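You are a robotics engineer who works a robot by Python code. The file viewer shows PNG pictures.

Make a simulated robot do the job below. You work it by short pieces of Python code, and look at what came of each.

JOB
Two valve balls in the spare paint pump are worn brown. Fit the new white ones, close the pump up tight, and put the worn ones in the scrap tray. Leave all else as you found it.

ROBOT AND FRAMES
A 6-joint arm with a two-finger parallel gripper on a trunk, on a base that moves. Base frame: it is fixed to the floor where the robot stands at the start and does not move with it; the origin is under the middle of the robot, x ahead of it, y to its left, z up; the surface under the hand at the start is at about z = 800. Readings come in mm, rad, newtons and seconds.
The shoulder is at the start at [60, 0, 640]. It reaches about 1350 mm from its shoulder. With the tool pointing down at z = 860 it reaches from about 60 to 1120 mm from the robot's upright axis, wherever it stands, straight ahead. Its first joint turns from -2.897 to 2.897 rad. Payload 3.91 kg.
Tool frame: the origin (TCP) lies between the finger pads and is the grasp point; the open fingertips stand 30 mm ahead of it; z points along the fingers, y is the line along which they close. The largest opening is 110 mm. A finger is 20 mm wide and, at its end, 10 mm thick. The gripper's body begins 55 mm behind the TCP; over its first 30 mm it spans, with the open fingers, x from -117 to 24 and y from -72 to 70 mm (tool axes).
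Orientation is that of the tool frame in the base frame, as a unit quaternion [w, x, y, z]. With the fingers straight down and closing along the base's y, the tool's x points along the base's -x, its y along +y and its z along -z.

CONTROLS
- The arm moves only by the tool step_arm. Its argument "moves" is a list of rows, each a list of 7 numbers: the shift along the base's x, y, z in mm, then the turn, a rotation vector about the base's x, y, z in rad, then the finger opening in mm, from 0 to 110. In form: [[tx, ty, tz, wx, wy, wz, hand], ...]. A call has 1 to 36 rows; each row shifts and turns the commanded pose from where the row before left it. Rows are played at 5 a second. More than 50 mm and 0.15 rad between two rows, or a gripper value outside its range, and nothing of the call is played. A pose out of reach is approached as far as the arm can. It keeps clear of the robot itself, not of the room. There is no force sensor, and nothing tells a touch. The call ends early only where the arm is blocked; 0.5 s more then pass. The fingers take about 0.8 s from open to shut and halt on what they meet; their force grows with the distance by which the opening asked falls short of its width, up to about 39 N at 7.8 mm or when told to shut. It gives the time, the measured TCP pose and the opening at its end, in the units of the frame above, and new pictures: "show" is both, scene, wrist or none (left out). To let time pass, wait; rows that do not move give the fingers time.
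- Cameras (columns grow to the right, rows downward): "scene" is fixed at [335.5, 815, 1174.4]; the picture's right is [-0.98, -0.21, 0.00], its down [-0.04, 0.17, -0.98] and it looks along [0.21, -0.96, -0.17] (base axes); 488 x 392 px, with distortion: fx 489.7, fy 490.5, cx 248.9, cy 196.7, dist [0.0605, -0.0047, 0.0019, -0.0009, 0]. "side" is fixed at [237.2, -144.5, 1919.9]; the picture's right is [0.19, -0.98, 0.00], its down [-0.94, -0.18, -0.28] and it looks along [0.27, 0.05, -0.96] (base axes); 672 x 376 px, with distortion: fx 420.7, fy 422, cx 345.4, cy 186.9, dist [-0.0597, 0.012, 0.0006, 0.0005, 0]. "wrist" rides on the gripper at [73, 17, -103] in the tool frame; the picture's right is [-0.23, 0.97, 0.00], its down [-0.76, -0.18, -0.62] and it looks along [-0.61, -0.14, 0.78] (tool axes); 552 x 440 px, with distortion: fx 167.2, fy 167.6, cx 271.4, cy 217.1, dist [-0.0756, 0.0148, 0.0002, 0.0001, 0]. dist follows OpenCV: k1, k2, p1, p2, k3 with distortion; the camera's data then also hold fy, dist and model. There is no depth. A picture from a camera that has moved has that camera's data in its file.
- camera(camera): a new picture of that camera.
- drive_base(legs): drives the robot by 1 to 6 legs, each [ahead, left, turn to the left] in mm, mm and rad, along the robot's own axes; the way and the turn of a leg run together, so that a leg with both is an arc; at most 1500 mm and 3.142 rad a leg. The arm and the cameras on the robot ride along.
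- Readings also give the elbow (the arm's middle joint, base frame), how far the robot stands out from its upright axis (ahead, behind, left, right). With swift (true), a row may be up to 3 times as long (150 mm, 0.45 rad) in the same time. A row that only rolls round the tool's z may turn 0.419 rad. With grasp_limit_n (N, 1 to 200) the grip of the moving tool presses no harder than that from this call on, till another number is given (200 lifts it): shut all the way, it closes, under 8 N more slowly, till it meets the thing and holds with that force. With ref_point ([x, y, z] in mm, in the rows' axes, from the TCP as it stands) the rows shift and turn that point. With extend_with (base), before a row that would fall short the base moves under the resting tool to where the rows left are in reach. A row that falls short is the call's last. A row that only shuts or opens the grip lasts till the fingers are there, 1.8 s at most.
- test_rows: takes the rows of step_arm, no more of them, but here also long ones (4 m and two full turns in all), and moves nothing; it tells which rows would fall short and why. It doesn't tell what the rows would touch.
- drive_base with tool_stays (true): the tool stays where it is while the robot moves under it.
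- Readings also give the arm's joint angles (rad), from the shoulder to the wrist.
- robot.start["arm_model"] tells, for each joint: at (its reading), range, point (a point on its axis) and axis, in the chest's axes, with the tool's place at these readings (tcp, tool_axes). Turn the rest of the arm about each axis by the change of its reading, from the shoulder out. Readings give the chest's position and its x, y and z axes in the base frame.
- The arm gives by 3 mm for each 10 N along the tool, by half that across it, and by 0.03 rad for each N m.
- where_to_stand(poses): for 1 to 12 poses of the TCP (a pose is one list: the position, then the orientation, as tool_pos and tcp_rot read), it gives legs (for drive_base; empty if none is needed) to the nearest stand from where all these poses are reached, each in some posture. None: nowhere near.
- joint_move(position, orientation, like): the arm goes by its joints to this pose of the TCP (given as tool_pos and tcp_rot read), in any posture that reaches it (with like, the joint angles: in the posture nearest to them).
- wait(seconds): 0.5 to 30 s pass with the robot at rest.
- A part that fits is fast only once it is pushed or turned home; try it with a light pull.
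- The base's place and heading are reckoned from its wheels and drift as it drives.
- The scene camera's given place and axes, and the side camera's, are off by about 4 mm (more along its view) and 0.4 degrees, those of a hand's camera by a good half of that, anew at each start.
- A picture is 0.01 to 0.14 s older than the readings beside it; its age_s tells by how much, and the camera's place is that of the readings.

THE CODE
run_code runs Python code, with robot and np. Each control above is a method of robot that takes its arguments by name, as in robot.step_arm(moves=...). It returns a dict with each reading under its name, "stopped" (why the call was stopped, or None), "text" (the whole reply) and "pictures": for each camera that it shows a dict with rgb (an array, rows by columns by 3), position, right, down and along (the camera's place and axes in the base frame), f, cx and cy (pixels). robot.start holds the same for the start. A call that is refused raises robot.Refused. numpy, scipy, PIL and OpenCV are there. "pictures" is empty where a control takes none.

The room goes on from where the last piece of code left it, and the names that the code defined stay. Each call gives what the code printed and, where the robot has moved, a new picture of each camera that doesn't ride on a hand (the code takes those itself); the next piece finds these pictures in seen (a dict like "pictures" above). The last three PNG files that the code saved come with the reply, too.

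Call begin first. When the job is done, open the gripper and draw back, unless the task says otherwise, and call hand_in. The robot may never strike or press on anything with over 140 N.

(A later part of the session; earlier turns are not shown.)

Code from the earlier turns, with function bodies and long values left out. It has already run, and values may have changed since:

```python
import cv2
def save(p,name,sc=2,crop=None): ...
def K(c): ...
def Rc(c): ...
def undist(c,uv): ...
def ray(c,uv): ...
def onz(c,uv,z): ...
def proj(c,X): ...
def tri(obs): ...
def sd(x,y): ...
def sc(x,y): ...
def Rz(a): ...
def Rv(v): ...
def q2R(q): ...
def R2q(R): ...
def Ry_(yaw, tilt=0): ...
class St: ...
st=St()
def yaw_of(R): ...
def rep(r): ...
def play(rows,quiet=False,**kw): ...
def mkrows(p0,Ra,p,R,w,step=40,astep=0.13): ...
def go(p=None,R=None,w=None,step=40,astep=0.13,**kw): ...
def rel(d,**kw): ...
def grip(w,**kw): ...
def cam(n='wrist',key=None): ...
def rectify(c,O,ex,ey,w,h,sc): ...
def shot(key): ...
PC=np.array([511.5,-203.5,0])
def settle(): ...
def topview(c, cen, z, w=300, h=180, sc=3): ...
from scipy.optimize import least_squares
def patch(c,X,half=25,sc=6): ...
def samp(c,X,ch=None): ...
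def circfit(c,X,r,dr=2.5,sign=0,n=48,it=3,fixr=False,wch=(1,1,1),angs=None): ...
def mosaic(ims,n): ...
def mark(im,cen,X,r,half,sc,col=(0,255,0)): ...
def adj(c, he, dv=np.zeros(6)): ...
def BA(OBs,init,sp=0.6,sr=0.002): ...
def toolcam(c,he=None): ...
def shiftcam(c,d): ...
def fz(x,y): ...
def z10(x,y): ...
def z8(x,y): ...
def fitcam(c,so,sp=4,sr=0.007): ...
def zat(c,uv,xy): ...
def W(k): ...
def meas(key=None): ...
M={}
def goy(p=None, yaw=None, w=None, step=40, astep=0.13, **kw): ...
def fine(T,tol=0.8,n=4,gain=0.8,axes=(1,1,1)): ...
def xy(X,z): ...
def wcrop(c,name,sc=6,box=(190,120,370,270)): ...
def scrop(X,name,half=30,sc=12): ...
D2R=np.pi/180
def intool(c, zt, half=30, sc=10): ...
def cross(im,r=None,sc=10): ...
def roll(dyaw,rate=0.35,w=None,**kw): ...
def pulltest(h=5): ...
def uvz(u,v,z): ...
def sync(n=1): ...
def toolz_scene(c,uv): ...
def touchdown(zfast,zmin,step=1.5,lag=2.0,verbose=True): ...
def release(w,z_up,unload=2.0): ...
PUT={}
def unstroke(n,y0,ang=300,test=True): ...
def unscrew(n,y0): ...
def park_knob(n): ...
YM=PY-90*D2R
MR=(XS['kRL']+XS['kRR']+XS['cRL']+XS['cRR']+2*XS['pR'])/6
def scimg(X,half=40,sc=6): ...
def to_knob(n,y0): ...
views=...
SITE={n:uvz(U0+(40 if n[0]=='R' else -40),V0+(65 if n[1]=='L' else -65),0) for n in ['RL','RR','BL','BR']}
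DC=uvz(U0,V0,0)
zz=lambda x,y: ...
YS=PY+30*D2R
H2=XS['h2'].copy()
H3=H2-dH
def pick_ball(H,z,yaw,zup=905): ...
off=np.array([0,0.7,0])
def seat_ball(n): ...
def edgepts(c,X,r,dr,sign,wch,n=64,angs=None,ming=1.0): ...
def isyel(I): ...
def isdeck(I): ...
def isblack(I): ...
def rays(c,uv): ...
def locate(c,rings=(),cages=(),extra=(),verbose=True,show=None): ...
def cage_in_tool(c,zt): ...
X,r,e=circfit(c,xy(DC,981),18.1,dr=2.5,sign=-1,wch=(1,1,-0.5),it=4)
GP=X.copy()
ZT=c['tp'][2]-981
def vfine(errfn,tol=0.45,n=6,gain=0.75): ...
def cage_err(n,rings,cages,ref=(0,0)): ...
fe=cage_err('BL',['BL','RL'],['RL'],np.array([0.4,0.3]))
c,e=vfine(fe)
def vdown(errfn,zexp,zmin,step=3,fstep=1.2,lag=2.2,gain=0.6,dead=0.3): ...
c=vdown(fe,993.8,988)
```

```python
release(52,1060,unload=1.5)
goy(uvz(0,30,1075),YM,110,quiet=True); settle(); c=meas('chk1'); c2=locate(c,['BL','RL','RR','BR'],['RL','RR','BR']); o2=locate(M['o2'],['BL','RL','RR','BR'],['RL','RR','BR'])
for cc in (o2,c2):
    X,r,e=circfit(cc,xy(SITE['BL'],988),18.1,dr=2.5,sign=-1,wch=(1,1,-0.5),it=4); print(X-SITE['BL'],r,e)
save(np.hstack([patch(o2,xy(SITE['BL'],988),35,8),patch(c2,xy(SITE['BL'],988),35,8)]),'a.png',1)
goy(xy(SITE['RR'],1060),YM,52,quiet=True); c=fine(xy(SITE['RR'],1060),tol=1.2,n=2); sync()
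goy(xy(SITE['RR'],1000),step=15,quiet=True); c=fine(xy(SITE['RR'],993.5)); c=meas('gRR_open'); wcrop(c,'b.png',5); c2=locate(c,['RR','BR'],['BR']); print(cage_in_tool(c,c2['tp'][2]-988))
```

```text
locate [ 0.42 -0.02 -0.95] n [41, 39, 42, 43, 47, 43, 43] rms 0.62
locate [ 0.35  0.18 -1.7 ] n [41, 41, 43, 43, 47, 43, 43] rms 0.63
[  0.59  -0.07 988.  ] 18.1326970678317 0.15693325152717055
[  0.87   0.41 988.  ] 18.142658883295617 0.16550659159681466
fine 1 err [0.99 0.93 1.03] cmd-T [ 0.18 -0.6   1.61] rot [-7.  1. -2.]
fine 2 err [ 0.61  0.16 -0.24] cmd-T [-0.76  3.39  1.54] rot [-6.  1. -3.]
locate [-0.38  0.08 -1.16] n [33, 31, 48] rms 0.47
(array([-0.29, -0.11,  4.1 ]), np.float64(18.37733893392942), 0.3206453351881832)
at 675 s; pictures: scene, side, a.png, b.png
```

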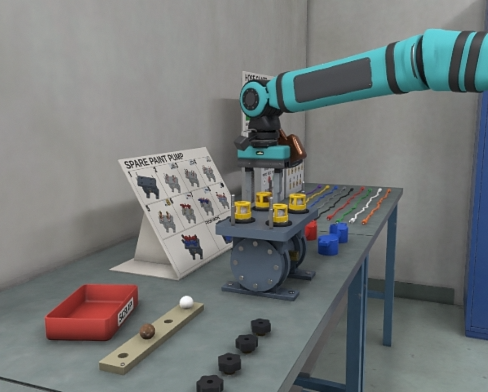

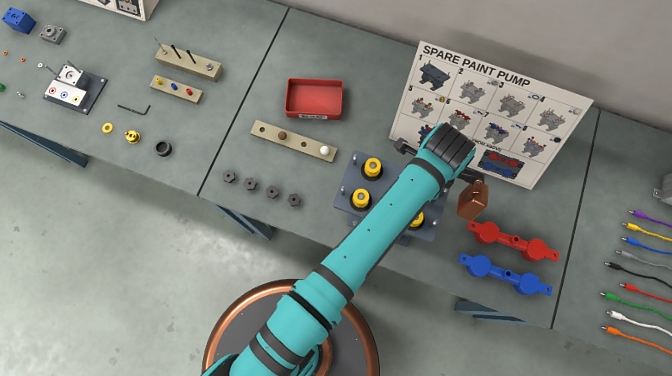

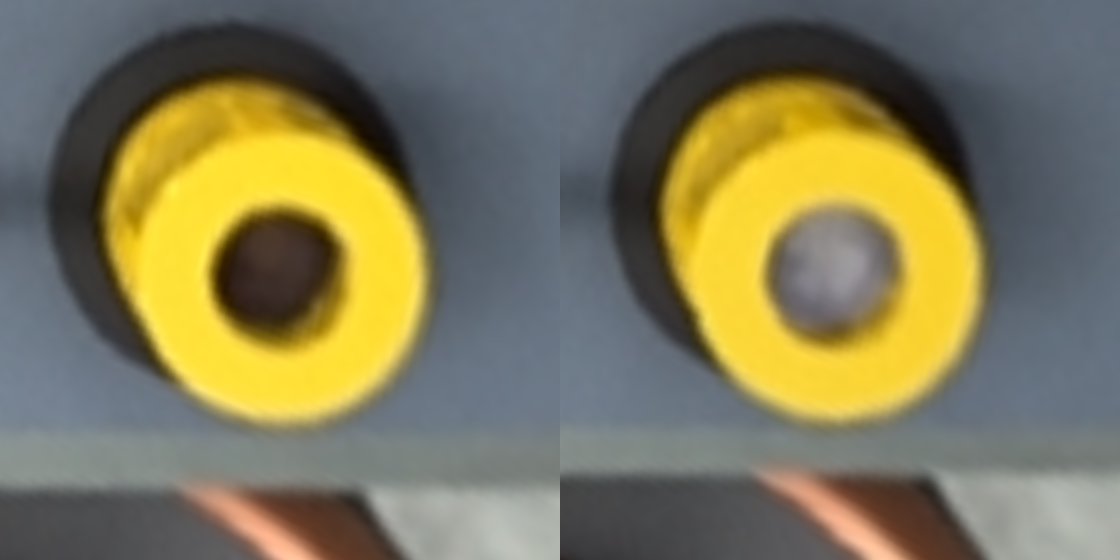

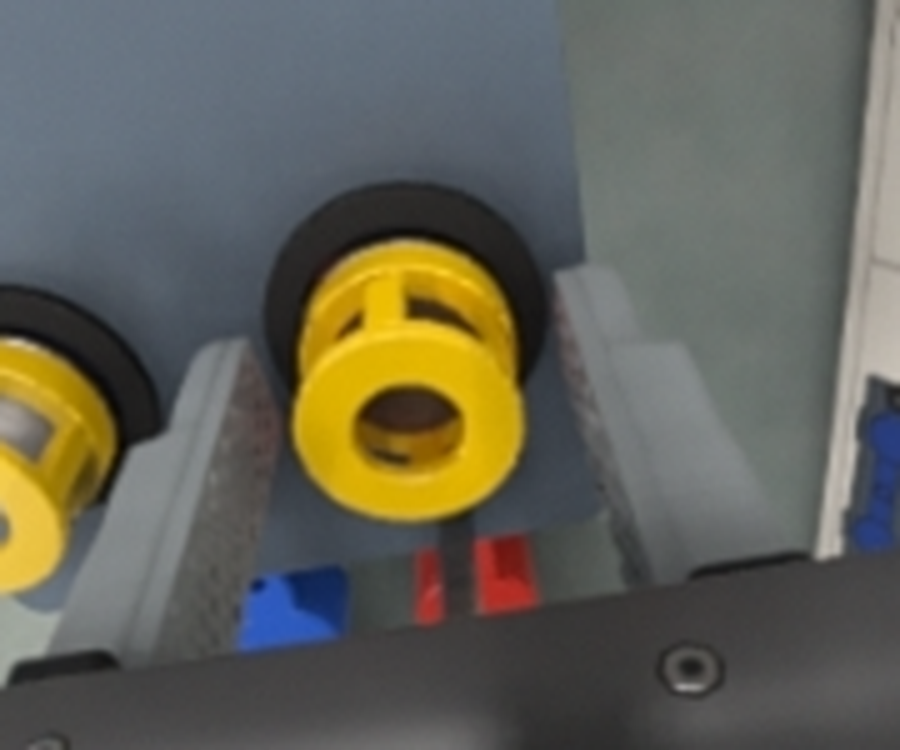

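```python
ZT=c['tp'][2]-988
for k in ['gRR_open']:
    ZT=M[k]['tp'][2]-988; print('ref open',cage_err('RR',['RR','BR'],['BR'])(M[k]))
rel([0,0,0.8],quiet=True)
grip(0,grasp_limit_n=25); settle(); c=meas('gRR_0'); ZT=c['tp'][2]-988; REF_RR=cage_err('RR',['RR','BR'],['BR'])(c); print(ZT,REF_RR)
fe=cage_err('RR',['RR','BR'],['BR'],REF_RR)
for h in [4,6,8,12]:
    e=fe(meas()); rel([-0.5*e[0],-0.5*e[1],h],step=2,quiet=True); settle(); c=meas(); print(c['tp'][2],fe(c),st.last['width'])
wcrop(c,'a.png',5)
goy(xy(st.p,1058),step=10,quiet=True); goy(xy(DC,1058),step=20,quiet=True); goy(xy(DC,1000),step=15,quiet=True); c=fine(xy(DC,1000),tol=1,n=2); sync()
c=touchdown(993,981,lag=2.0); meas('gRR_put')
PUT['gRR']=release(50,1060); print(PUT['gRR']['tp'])
goy(xy(SITE['RR'],1060),w=42,quiet=True); c=fine(xy(SITE['RR'],1060),tol=1.2,n=2); sync(); c=meas('ballRR_above')
save(c,'b.png',4,(170,40,370,260))
```

```text
ref open [-0.25 -0.8 ]
t 676.5 pos [536.6, -275.0, 995.1] err [-0.92 -2.66 -0.74] rerr [-3. -3. -3.] yaw -1.746 w 36.9 q [0.522, -0.079, 0.0, 1.794, 0.0, 1.421, 1.223] 
6.4946582428725605 [-0.88 -0.65]
998.5412806820713 [0.55 0.08] 36.9
1004.5304472145858 [ 1.54 -0.61] 36.9
1012.5293377751282 [-0.46  0.48] 36.9
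1023.5305369260493 [-1.16  1.25] 36.9
fine 1 err [ 0.2  -0.66 -0.04] cmd-T [-0.66  1.19  1.52] rot [-4.  2. -3.]
touch [(991.5, 991.1), (990.0, 990.4), (988.5, 987.5), (987.0, 986.9), (985.5, 986.6), (984.0, 986.5)]
[ 509.3  -204.85  986.55]
fine 1 err [-0.54  0.59  0.04] cmd-T [0.42 1.   2.19] rot [-4.  2. -1.]
at 700 s; pictures: scene, side, a.png, b.png
```

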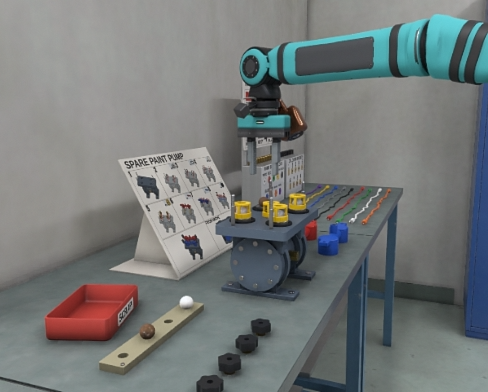

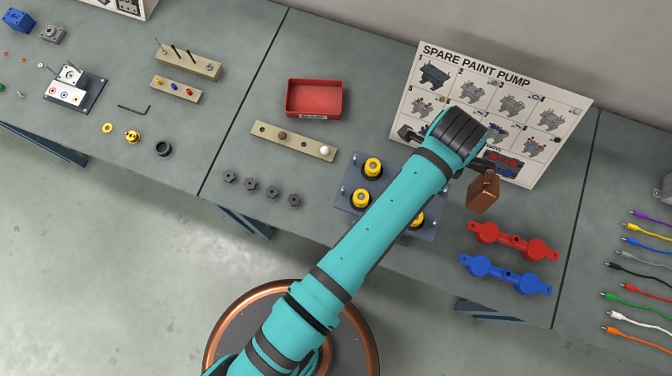

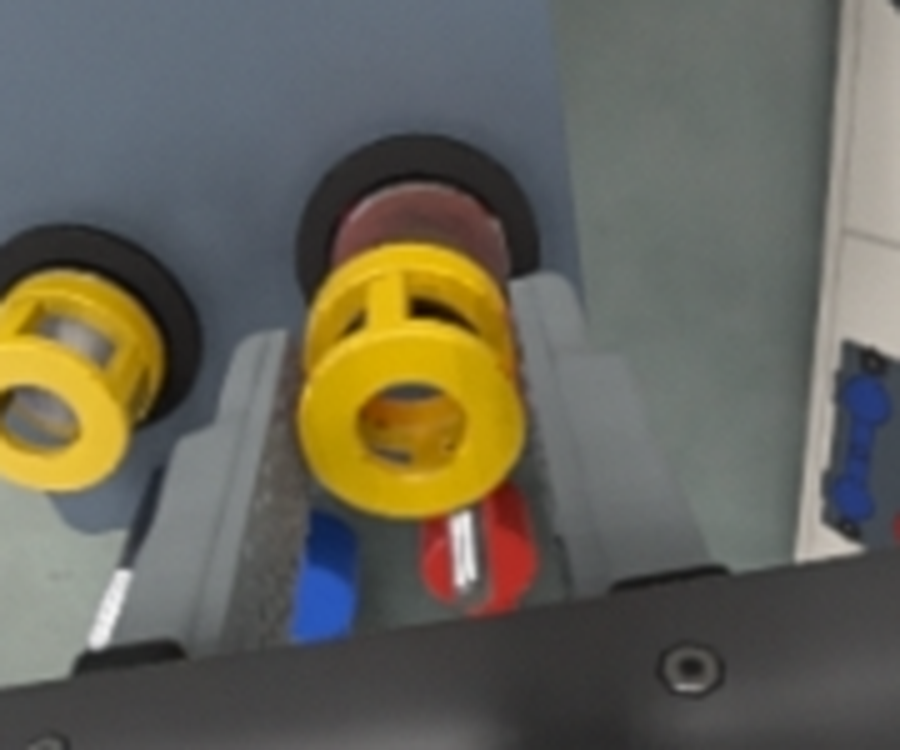

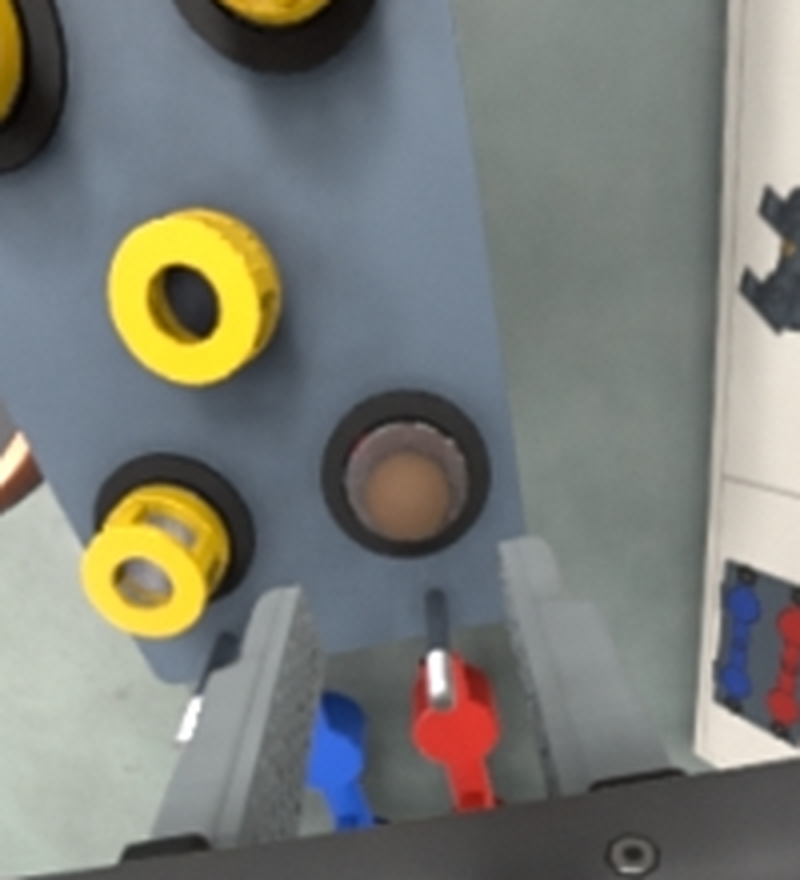

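```python
c=pick_ball(SITE['RR'],992.3,YM,zup=1070); wcrop(c,'b.png',4,(170,60,370,260))
assert st.last['width']>20
goy(xy(H2+off,1070),YS,quiet=True); goy(xy(H2+off,900),quiet=True); c=fine(xy(H2+off,900),tol=1.2,n=2); sync(); c=meas('strip2')
X,r,e=circfit(c,H2,7.5,dr=3,sign=1,it=4); print(X-H2,r,e)
goy(xy(H2+off,860),step=15,quiet=True); c=fine(xy(H2+off,858),tol=1,n=3); sync()
c=touchdown(852,842,lag=2.0)
PUT['wRR']=release(42,905,unload=1.5); c=meas(); wcrop(c,'c.png',4,(120,80,380,260)); print(PUT['wRR']['tp']-H2)
```

```text
fine 1 err [ 0.73 -0.07  0.55] cmd-T [-0.35 -0.27 -1.55] rot [-4.  2. -1.]
fine 2 err [ 0.16 -0.84 -0.16] cmd-T [ 0.36 -1.99  0.79] rot [-5.  2. -1.]
grasp [-0.64 -0.54  0.5 ] 23.4
23.4
fine 0 err [ 0.14 -1.11  0.47] cmd-T [-0.  0.  0.] rot [ 6.  0. -5.]
[-0.09  0.65  0.  ] 7.7832083182698435 0.10800436581707941
fine 1 err [-0.03  0.44  0.42] cmd-T [ 0.99 -0.91  0.4 ] rot [6. 1. 1.]
touch [(850.5, 850.9), (849.0, 850.3)]
[ 1.58  1.13 35.39]
at 723 s; pictures: scene, side, a.png, b.png, c.png
```

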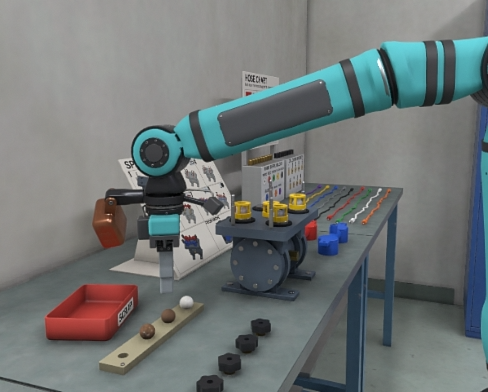

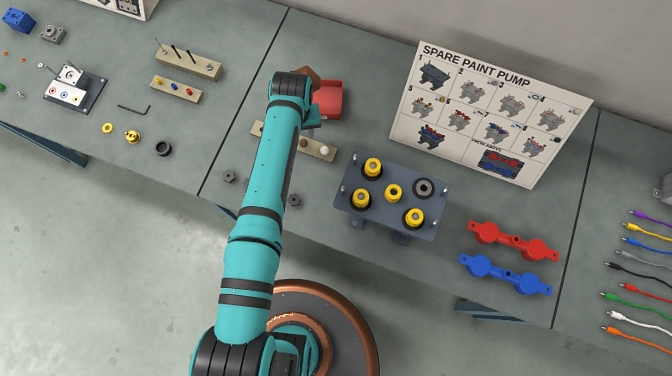

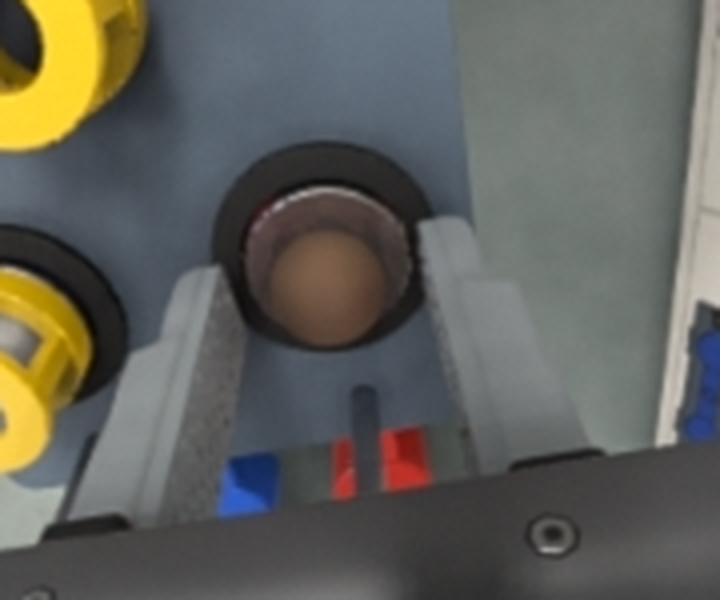

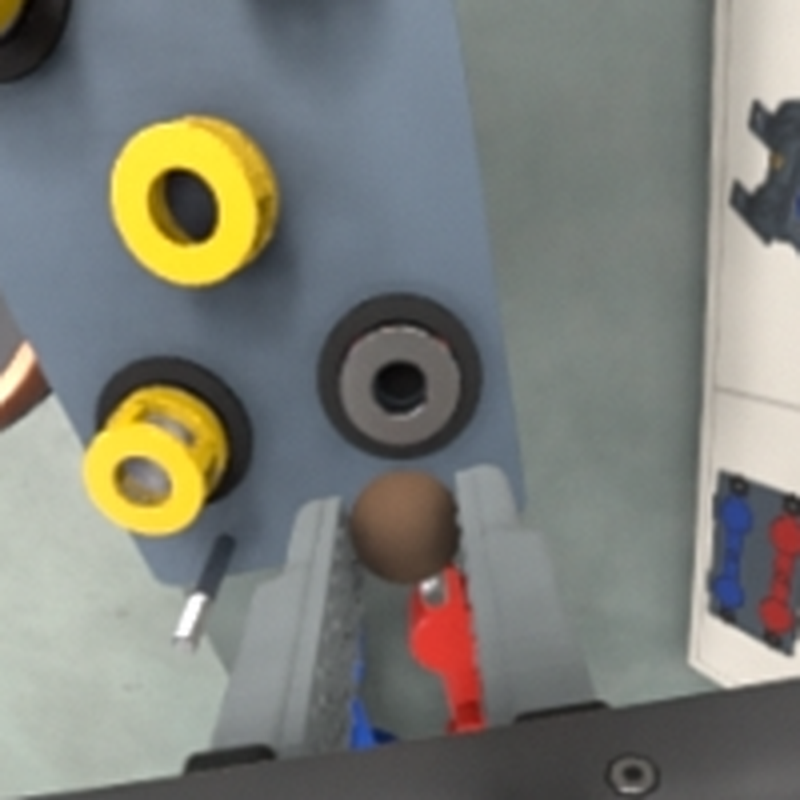

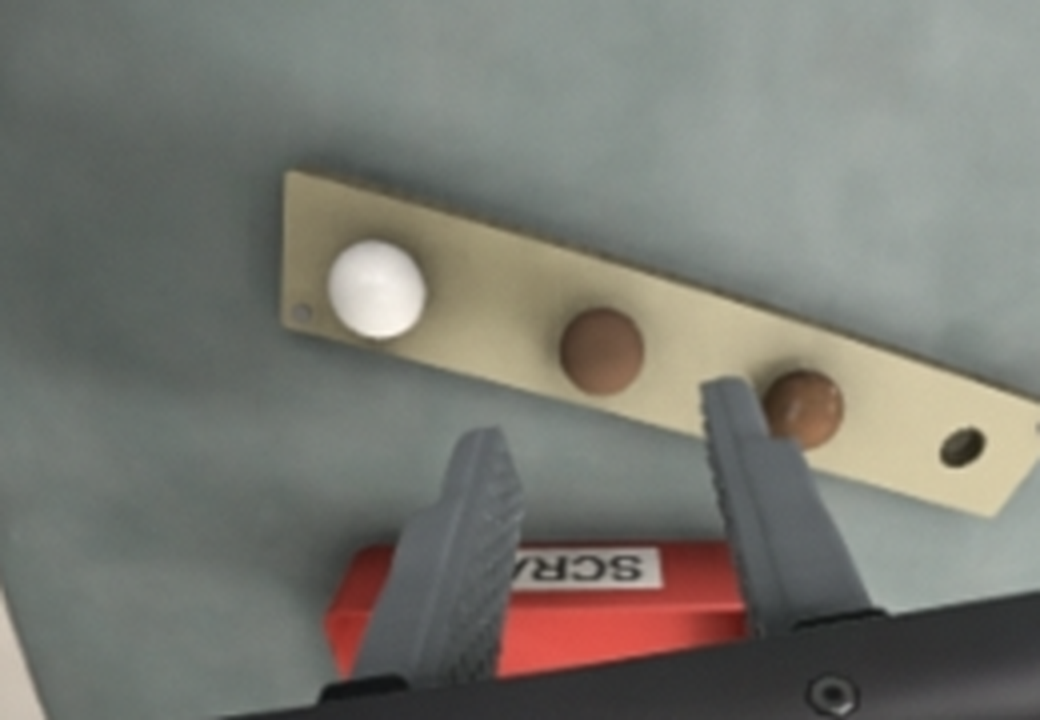

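```python
c=pick_ball(H3+off,848,YS); wcrop(c,'b.png',4)
assert st.last['width']>20
goy(xy(st.p,1070),quiet=True); goy(xy(SITE['RR'],1070),YM,quiet=True); goy(xy(SITE['RR'],1030),quiet=True); c=fine(xy(SITE['RR'],1030),tol=1,n=3); sync(); c=meas('newRR_above'); wcrop(c,'c.png',5)
c2=locate(c,['RR','BR'],['BR'])
```

```text
fine 1 err [0.57 0.99 0.47] cmd-T [2.13 0.86 1.94] rot [ 1. -5.  3.]
fine 1 err [-0.11  0.6   0.3 ] cmd-T [-0.84  0.28  0.47] rot [ 0. -5.  4.]
grasp [ 0.13  1.1  -0.12] 23.8
23.8
fine 2 err [ 0.45 -0.7   0.49] cmd-T [-2.17 -1.09  0.56] rot [-2. -3.  5.]
locate [ 0.15  0.39 -0.21] n [43, 44, 47] rms 0.38
at 739 s; pictures: scene, side, a.png, b.png, c.png
```

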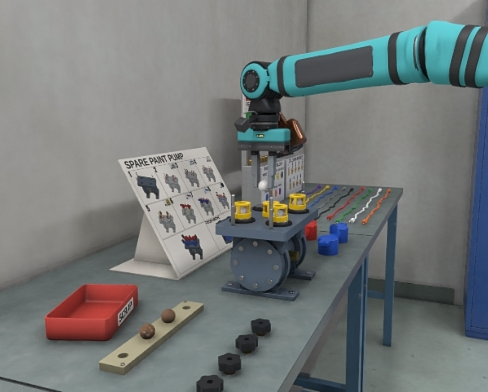

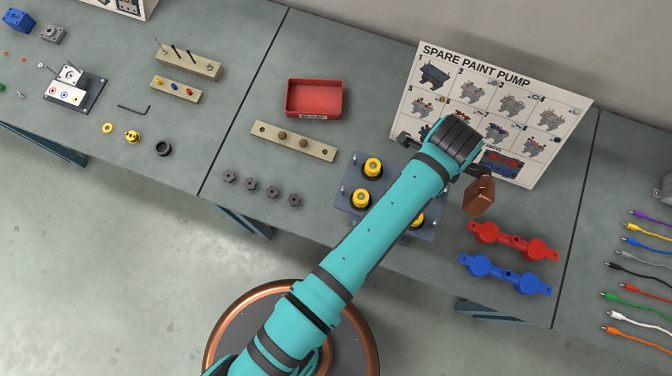

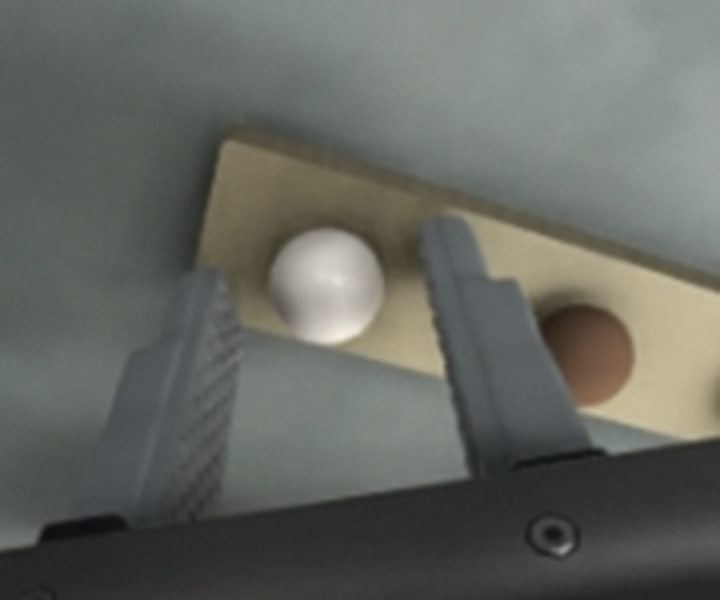

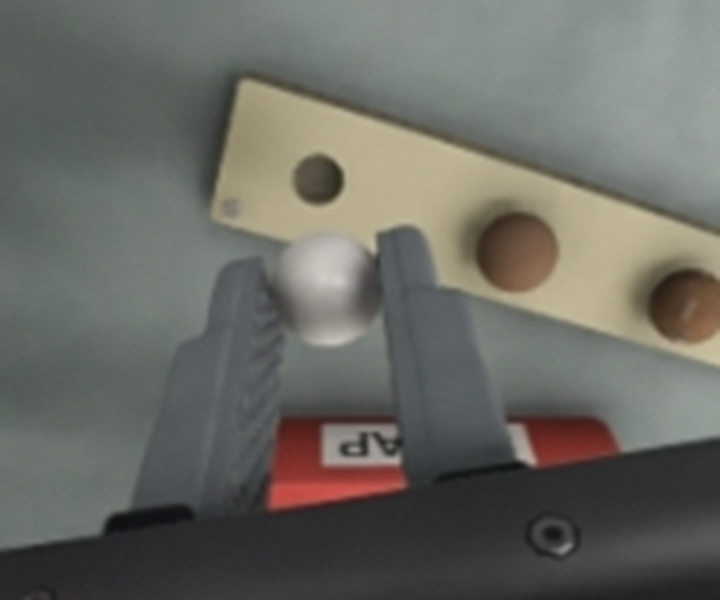

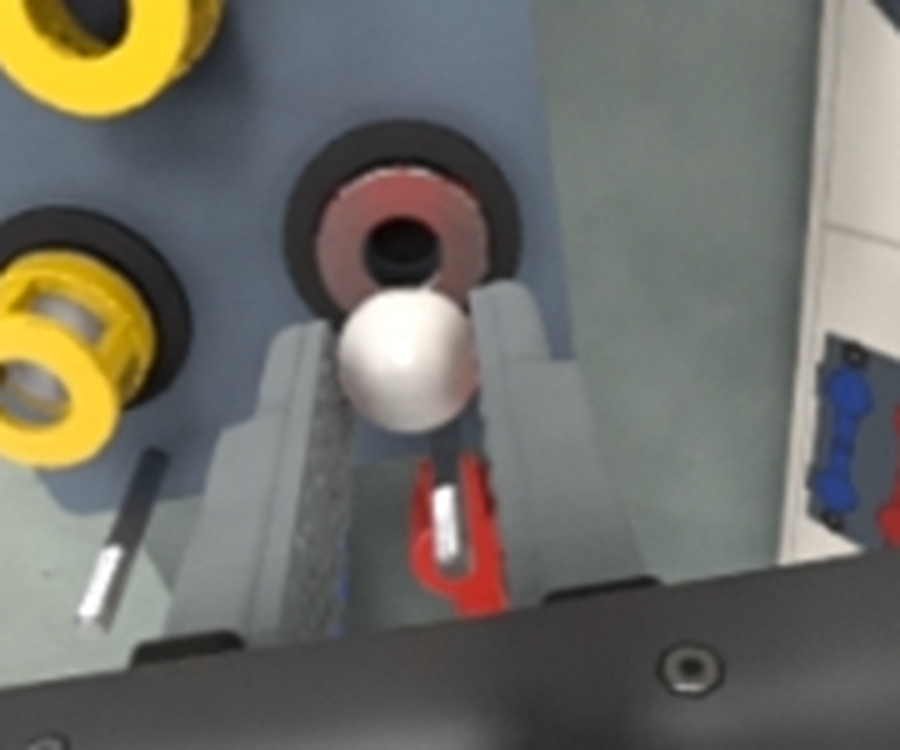

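```python
seat_ball('RR')
```

```text
fine 2 err [ 0.51 -1.    0.16] cmd-T [-0.4   1.25  0.03] rot [-2. -4.  1.]
touch [(995.5, 995.9), (994.0, 994.1), (992.5, 992.9), (991.0, 992.6), (989.5, 992.8)]
[  0.2    0.11 992.77]
at 751 s; pictures: scene, side, a.png, b.png, c.png
```

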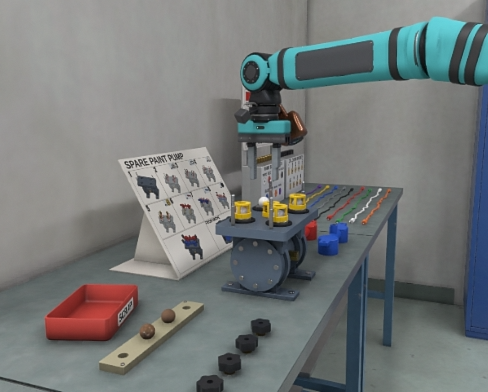

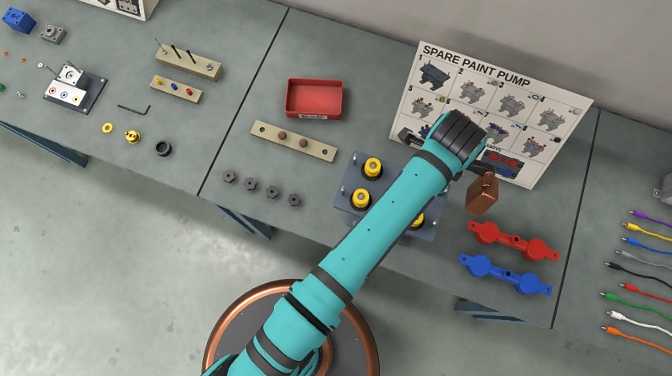

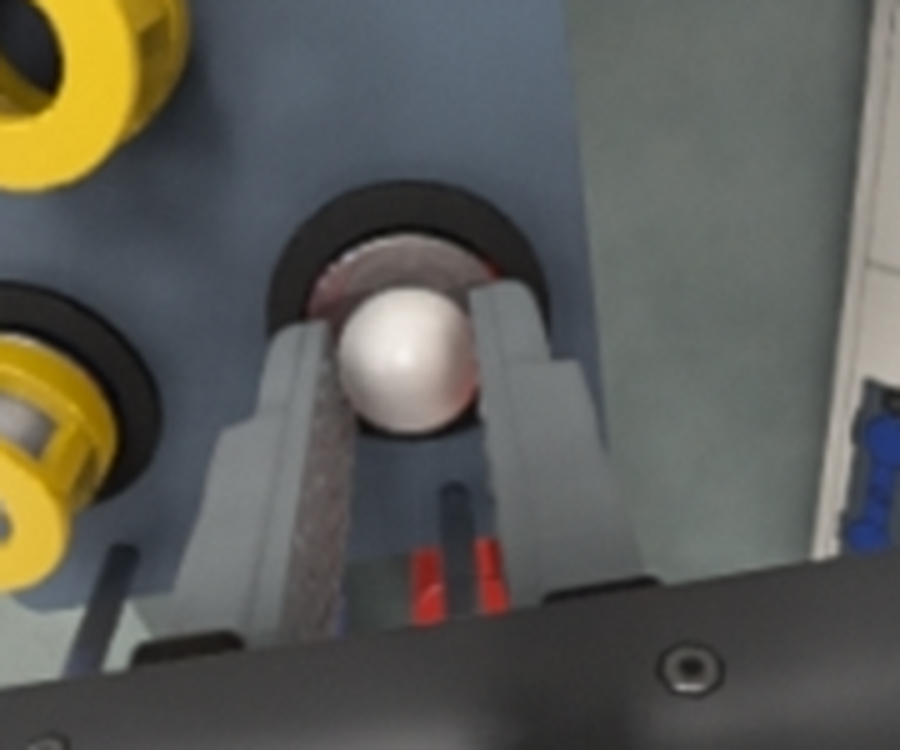

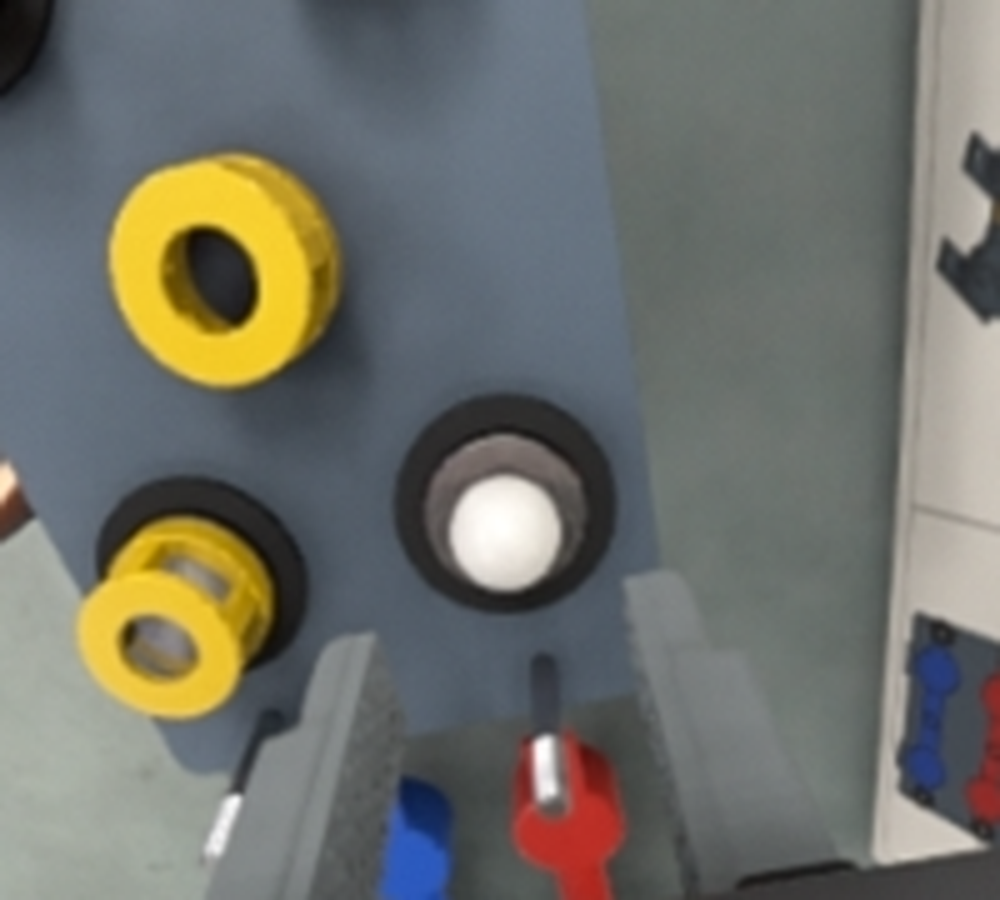

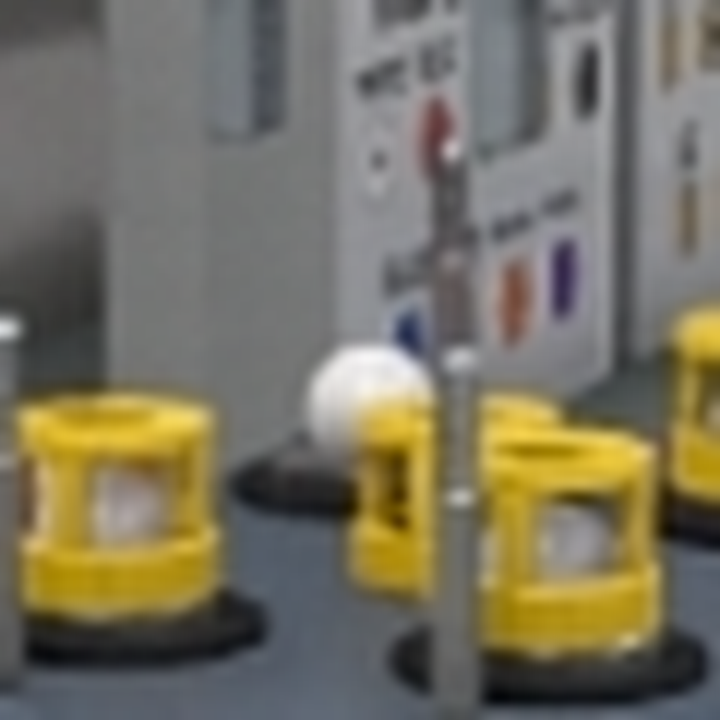

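```python
goy(xy(st.p,1058),quiet=True); goy(xy(DC,1055),YM,52,quiet=True); c=fine(xy(DC,1050),tol=1.2,n=2); sync(); c=meas()
X,r,e=circfit(c,xy(DC,980.5),18.1,dr=2.5,sign=-1,wch=(1,1,-0.5),it=4); print(X-DC,r,e); GP=X.copy()
goy(xy(GP,992),step=15,quiet=True); c=fine(xy(GP,987)); print(cage_in_tool(c,c['tp'][2]-980.5))
grip(0,grasp_limit_n=25); settle(); c=meas(); ZT=c['tp'][2]-980.3; print(ZT,cage_in_tool(c,ZT),cage_in_tool(M['gRR_0'],6.3))
rel([0,0,10],step=4,quiet=True); goy(xy(st.p,1058),step=20,quiet=True)
goy(xy(SITE['RR'],1058),step=20,quiet=True); goy(xy(SITE['RR'],1024),step=12,quiet=True); settle()
fe=cage_err('RR',['RR','BR'],['BR'],np.array([-0.3,-0.6]))
c,e=vfine(fe); wcrop(c,'a.png',5)
```

```text
fine 2 err [-0.2   0.52 -0.29] cmd-T [ 1.19 -0.3  -0.68] rot [-2.  2. -7.]
[ -1.24  -1.04 980.5 ] 18.24891125224965 0.18072376079089297
fine 3 err [-0.54  0.39 -0.28] cmd-T [-0.83 -1.65  0.62] rot [-2.  2.  0.]
(array([0.06, 0.73, 6.22]), np.float64(18.32504126037627), 0.3766538680383646)
t 757.6 pos [507.8, -206.1, 987.0] err [-0.18  1.41 -0.62] rerr [3. 3. 0.] yaw -1.751 w 37.1 q [0.431, -0.173, 0.0, 1.899, -0.002, 1.415, 1.319] 
6.454710429862416 (array([ 0.76, -0.06,  6.45]), np.float64(18.49163561095069), 0.37508639806964783) (array([-1.45,  0.05,  6.3 ]), np.float64(18.498190321498225), 0.31230994286626285)
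vfine 4 err [ 0.33 -0.29] tcp z 1025.3
at 767 s; pictures: scene, side, a.png
```

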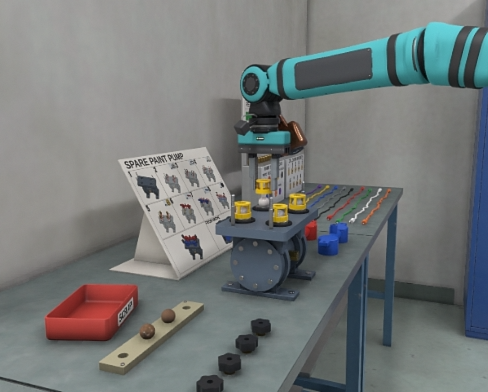

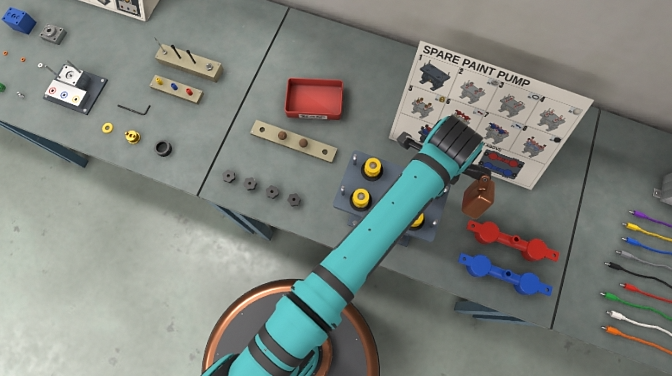

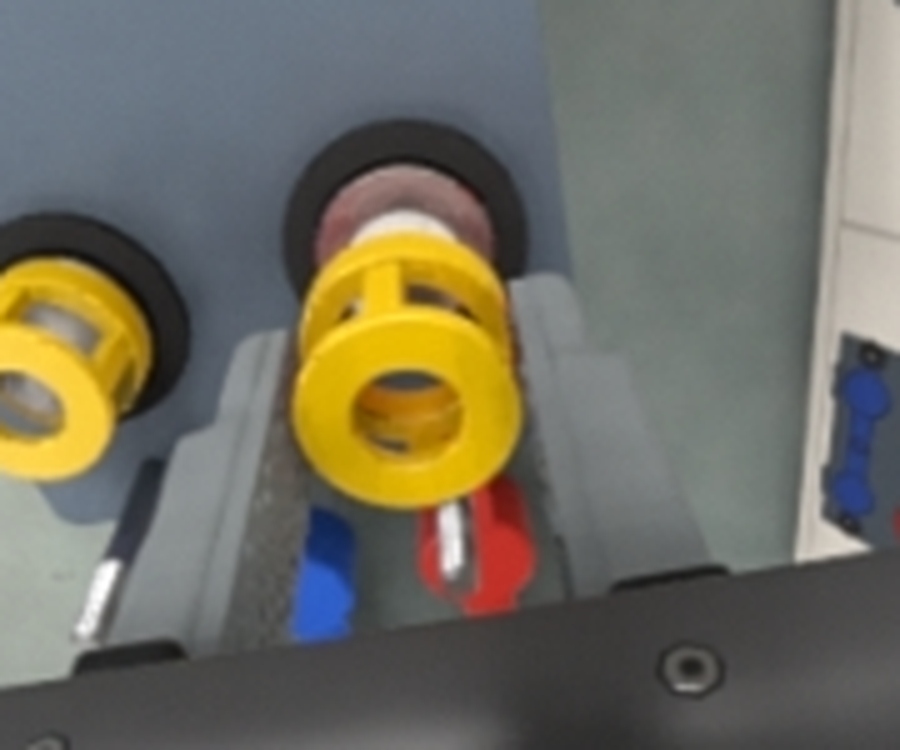

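```python
c=vdown(fe,994.3,988); wcrop(c,'a.png',5)
release(52,1060,unload=1.5)
ims=[]
for k,p,y in [views[0],views[3],views[5]]:
    goy(p,y,110,quiet=True); settle(); c=meas('chk_'+k)
    c2=locate(c,['BL','RL','RR','BR'],['RL','BR'],verbose=False); o2=locate(M[k],['BL','RL','RR','BR'],['RL','BR'],verbose=False)
    for n in ['BL','RR']:
        print(k,n,[ (circfit(cc,xy(SITE[n],988),18.1,dr=2.5,sign=-1,wch=(1,1,-0.5),it=4)[0]-SITE[n])[:2] for cc in (o2,c2)])
    ims+= [topview(o2,PC,988,sc=2.4),topview(c2,PC,988,sc=2.4)]
save(mosaic(ims,2),'b.png',1); scrop(xy(DC,980),'c.png',45,10);
```

```text
z 1021.2 lag -1.1 [-1.46  0.25]
z 1018.3 lag -0.5 [-0.46 -0.61]
z 1016.6 lag 1.0 [-0.05  0.36]
z 1012.6 lag -0.2 [0.43 0.08]
z 1010.6 lag 0.9 [ 0.03 -0.16]
z 1006.6 lag -0.4 [-0.01 -0.22]
z 1002.8 lag -1.3 [-0.21 -1.42]
z 998.9 lag -1.7 [ 0.33 -0.15]
z 997.5 lag 0.2 [-0.15 -0.33]
z 996.2 lag 0.5 [-0.55  0.51]
z 994.2 lag -0.3 [-0.76  0.42]
z 994.5 lag 1.2 [ 0.19 -0.04]
z 994.4 lag 2.4 [0.41 0.08]
o1 BL [array([0.4 , 0.06]), array([0.81, 0.46])]
o1 RR [array([ 0.24, -0.23]), array([ 0.8 , -0.46])]
o4 BL [array([0.73, 0.26]), array([1.45, 0.67])]
o4 RR [array([ 0.26, -0.25]), array([ 0.73, -0.5 ])]
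o6 BL [array([0.54, 0.2 ]), array([0.97, 0.66])]
o6 RR [array([ 0.06, -0.16]), array([ 1.  , -0.71])]
at 790 s; pictures: scene, side, a.png, b.png, c.png
```

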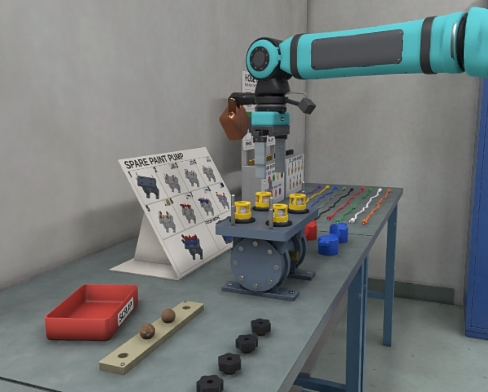

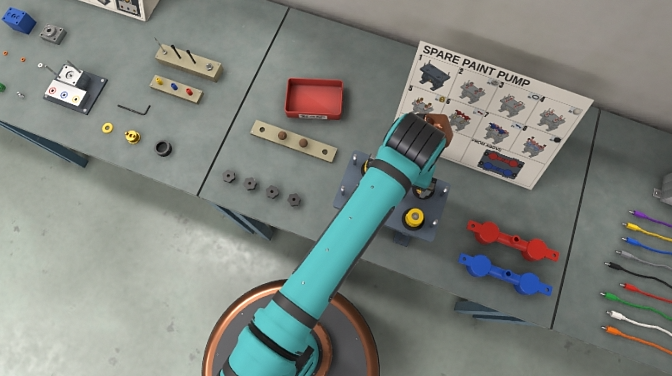

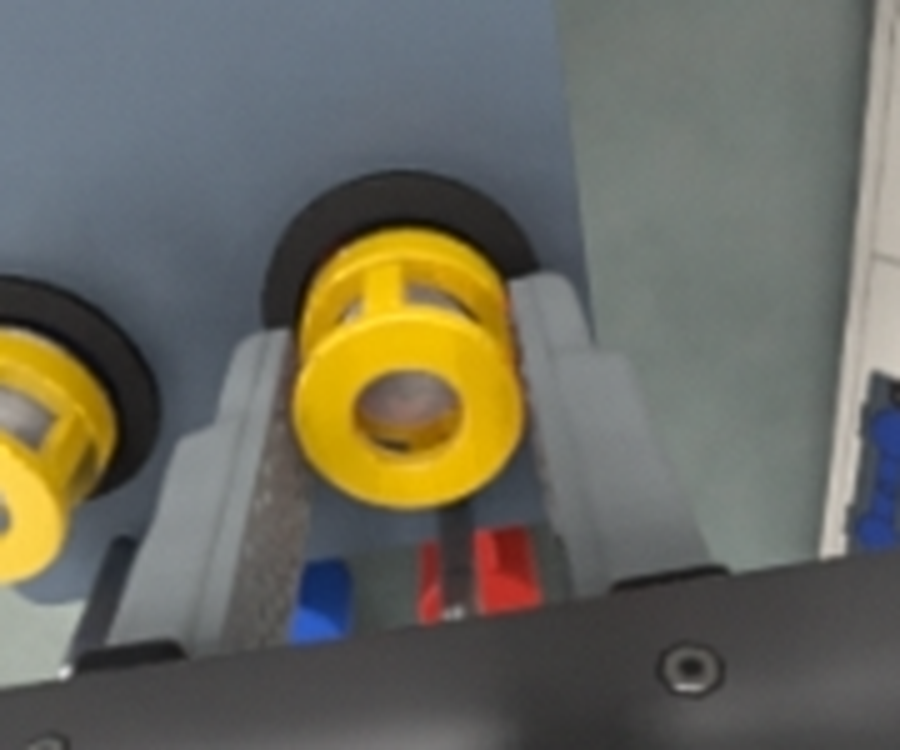

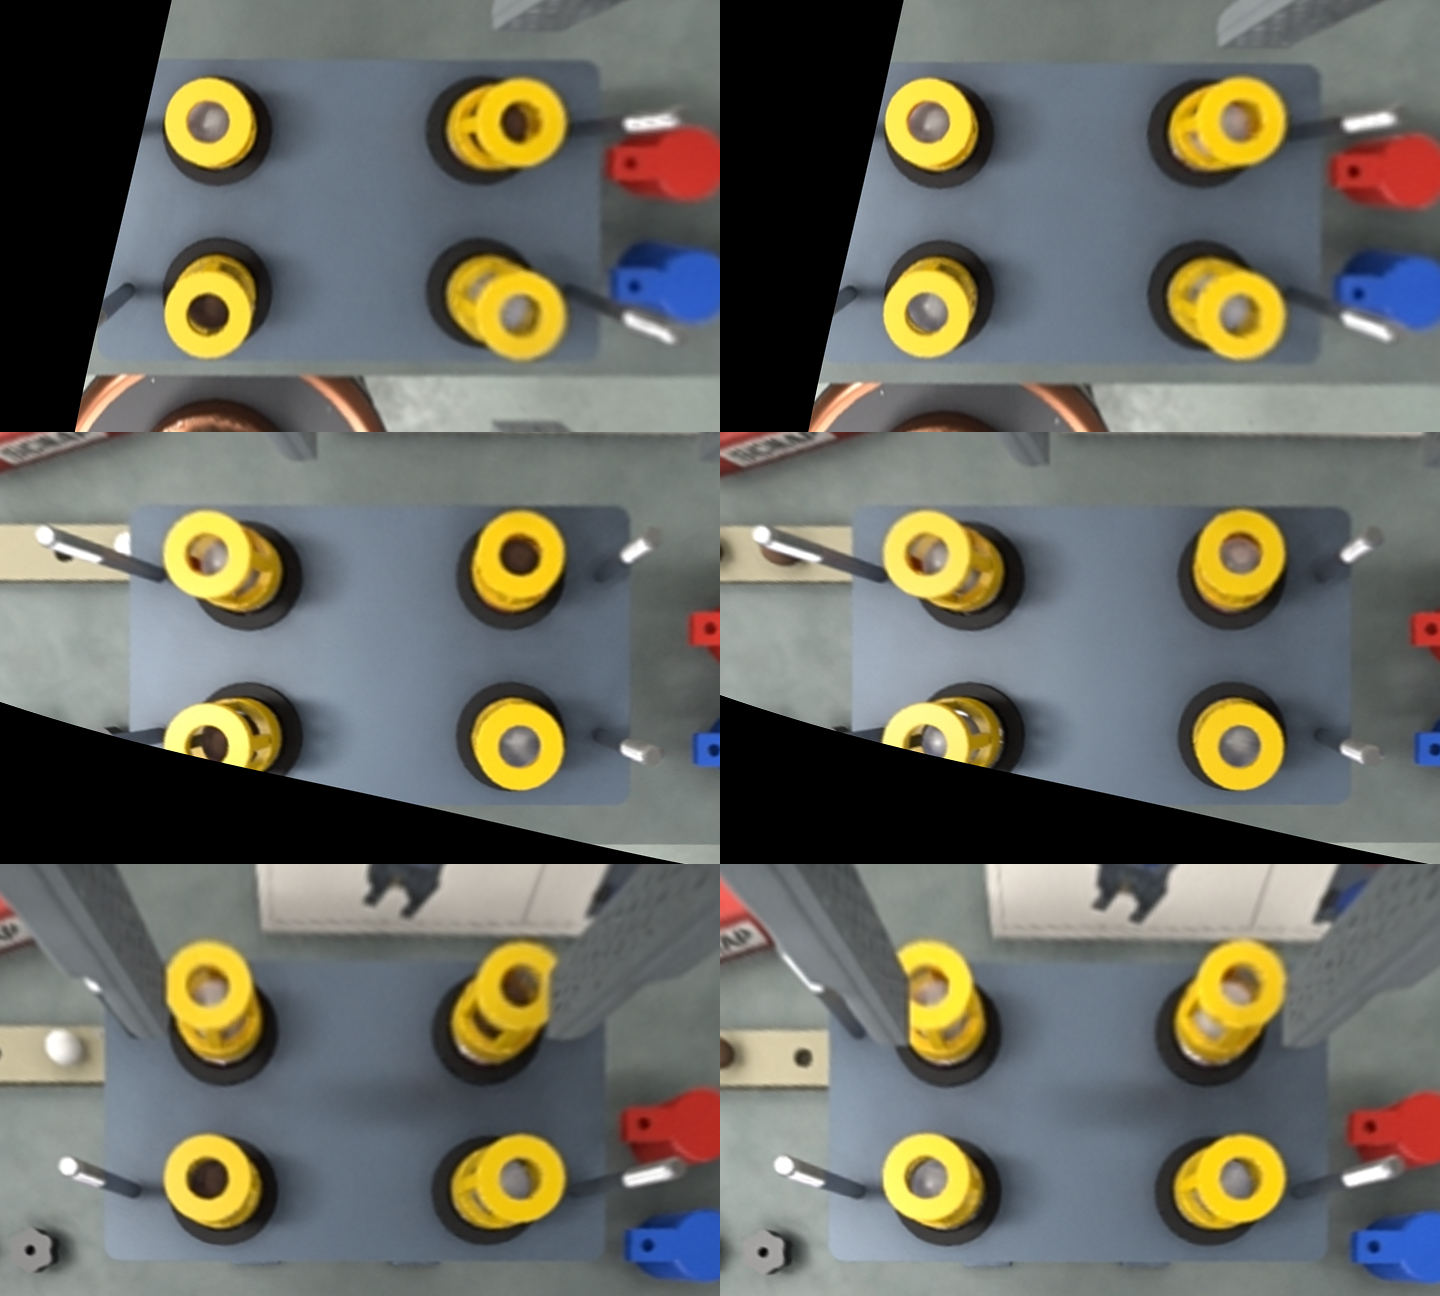

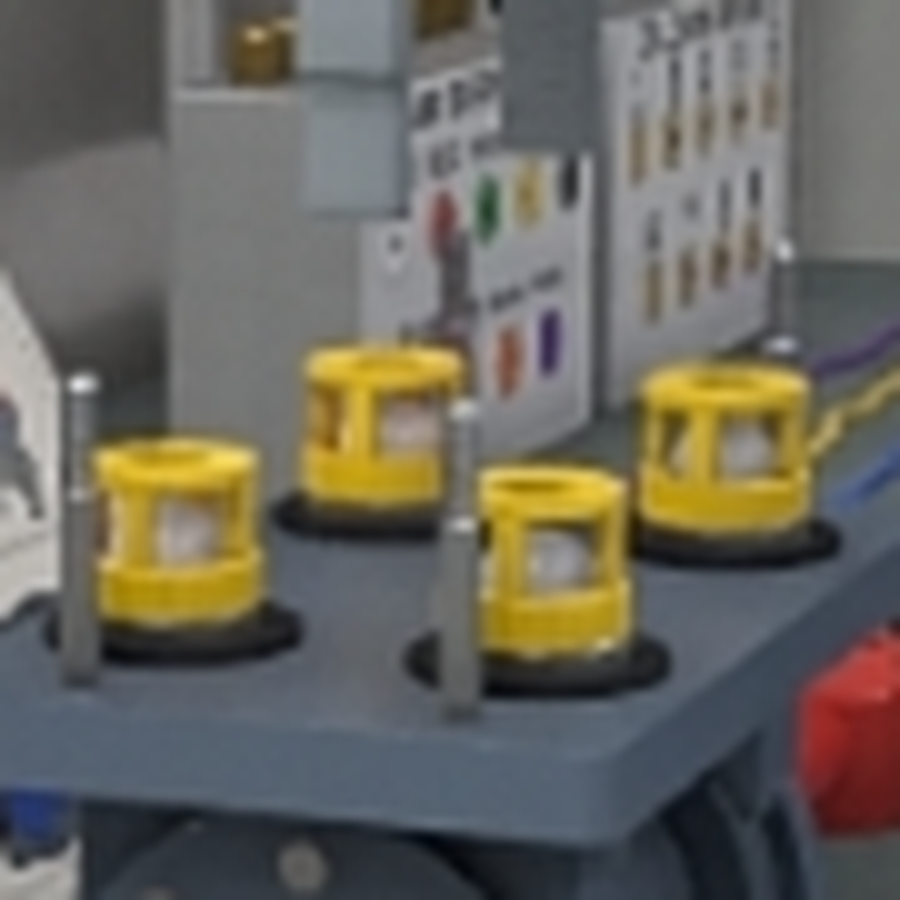

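```python
def man_in_tool(c,zc,col):
    t=toolcam(c); w=(1,-0.5,-0.5) if col=='R' else (-0.7,-0.3,1)
    Xc,rc,ec=circfit(t,np.array([65.,0,zc]),26,dr=3,sign=-1,wch=w,it=4,angs=np.r_[np.linspace(35,145,24),np.linspace(215,325,24)]*D2R)
    Xp,rp,ep=circfit(t,np.array([0.,0,zc-21]),5.8,dr=2.5,sign=1,it=4)
    Xe,re,ee=circfit(t,np.array([110.,0,zc]),4.8,dr=2.2,sign=0,it=4,fixr=False,angs=np.linspace(80,280,30)*D2R)
    return np.round(np.r_[Xc[:2],rc,Xp[:2],rp,Xe[:2],re],2)
for k in ['mr_open','mr_0','mr_3','mr_6']: print(k,man_in_tool(M[k],4.2,'R'))
for k in ['mr_0','mr_1','mr_2','mr_3','mr_4','mr_5','mr_6']:
    c2=locate(M[k],['BL'],['BL'],verbose=False); print(k,c2['tp']-MR*[1,1,0],M[k]['tp']-MR*[1,1,0])
T=PUT['mR']['tp'].copy()
goy(xy(st.p,1090),quiet=True); goy(xy(T,1090),YM,50,quiet=True); goy(xy(T,905),quiet=True); c=fine(xy(T,905),tol=1.2,n=2); sync()
goy(xy(T,852),step=15,quiet=True); c=fine(xy(T,847.8)); print(man_in_tool(c,4.2,'R')); save(c,'a.png',2)
```

```text
mr_open [ 64.88   1.58  26.37   1.15   0.91   5.78 109.01   1.71   4.34]
mr_0 [ 65.33   0.76  26.43   1.46   0.18   5.78 109.81   1.3    4.57]
mr_3 [ 65.33   0.67  26.44   1.44   0.22   5.8  108.7    0.66   3.16]
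mr_6 [ 65.38   0.65  26.38   1.4    0.26   5.79 110.08   0.75   4.84]
mr_0 [  -0.97    0.59 1000.72] [  -0.72    0.04 1001.17]
mr_1 [  -0.93    0.75 1005.64] [  -0.5     0.63 1006.96]
mr_2 [  -0.65    0.79 1011.6 ] [   0.11    0.51 1012.75]
mr_3 [   0.18    0.14 1020.08] [  -0.2    -0.33 1021.57]
mr_4 [   0.65    0.69 1030.16] [   0.18    0.52 1030.77]
mr_5 [   0.23    1.49 1041.03] [  -0.22    0.16 1041.33]
mr_6 [   1.      1.15 1055.89] [   0.86    1.26 1056.2 ]
fine 1 err [ 0.82 -0.67 -0.64] cmd-T [-1.02 -3.45  0.24] rot [-1. -4.  4.]
fine 1 err [ 0.02 -0.53  0.5 ] cmd-T [ 1.43  1.34 -0.53] rot [-4. -3.  2.]
[ 65.15   0.66  26.38   1.4    0.18   5.81 109.96   0.82   5.03]
at 798 s; pictures: scene, side, a.png
```

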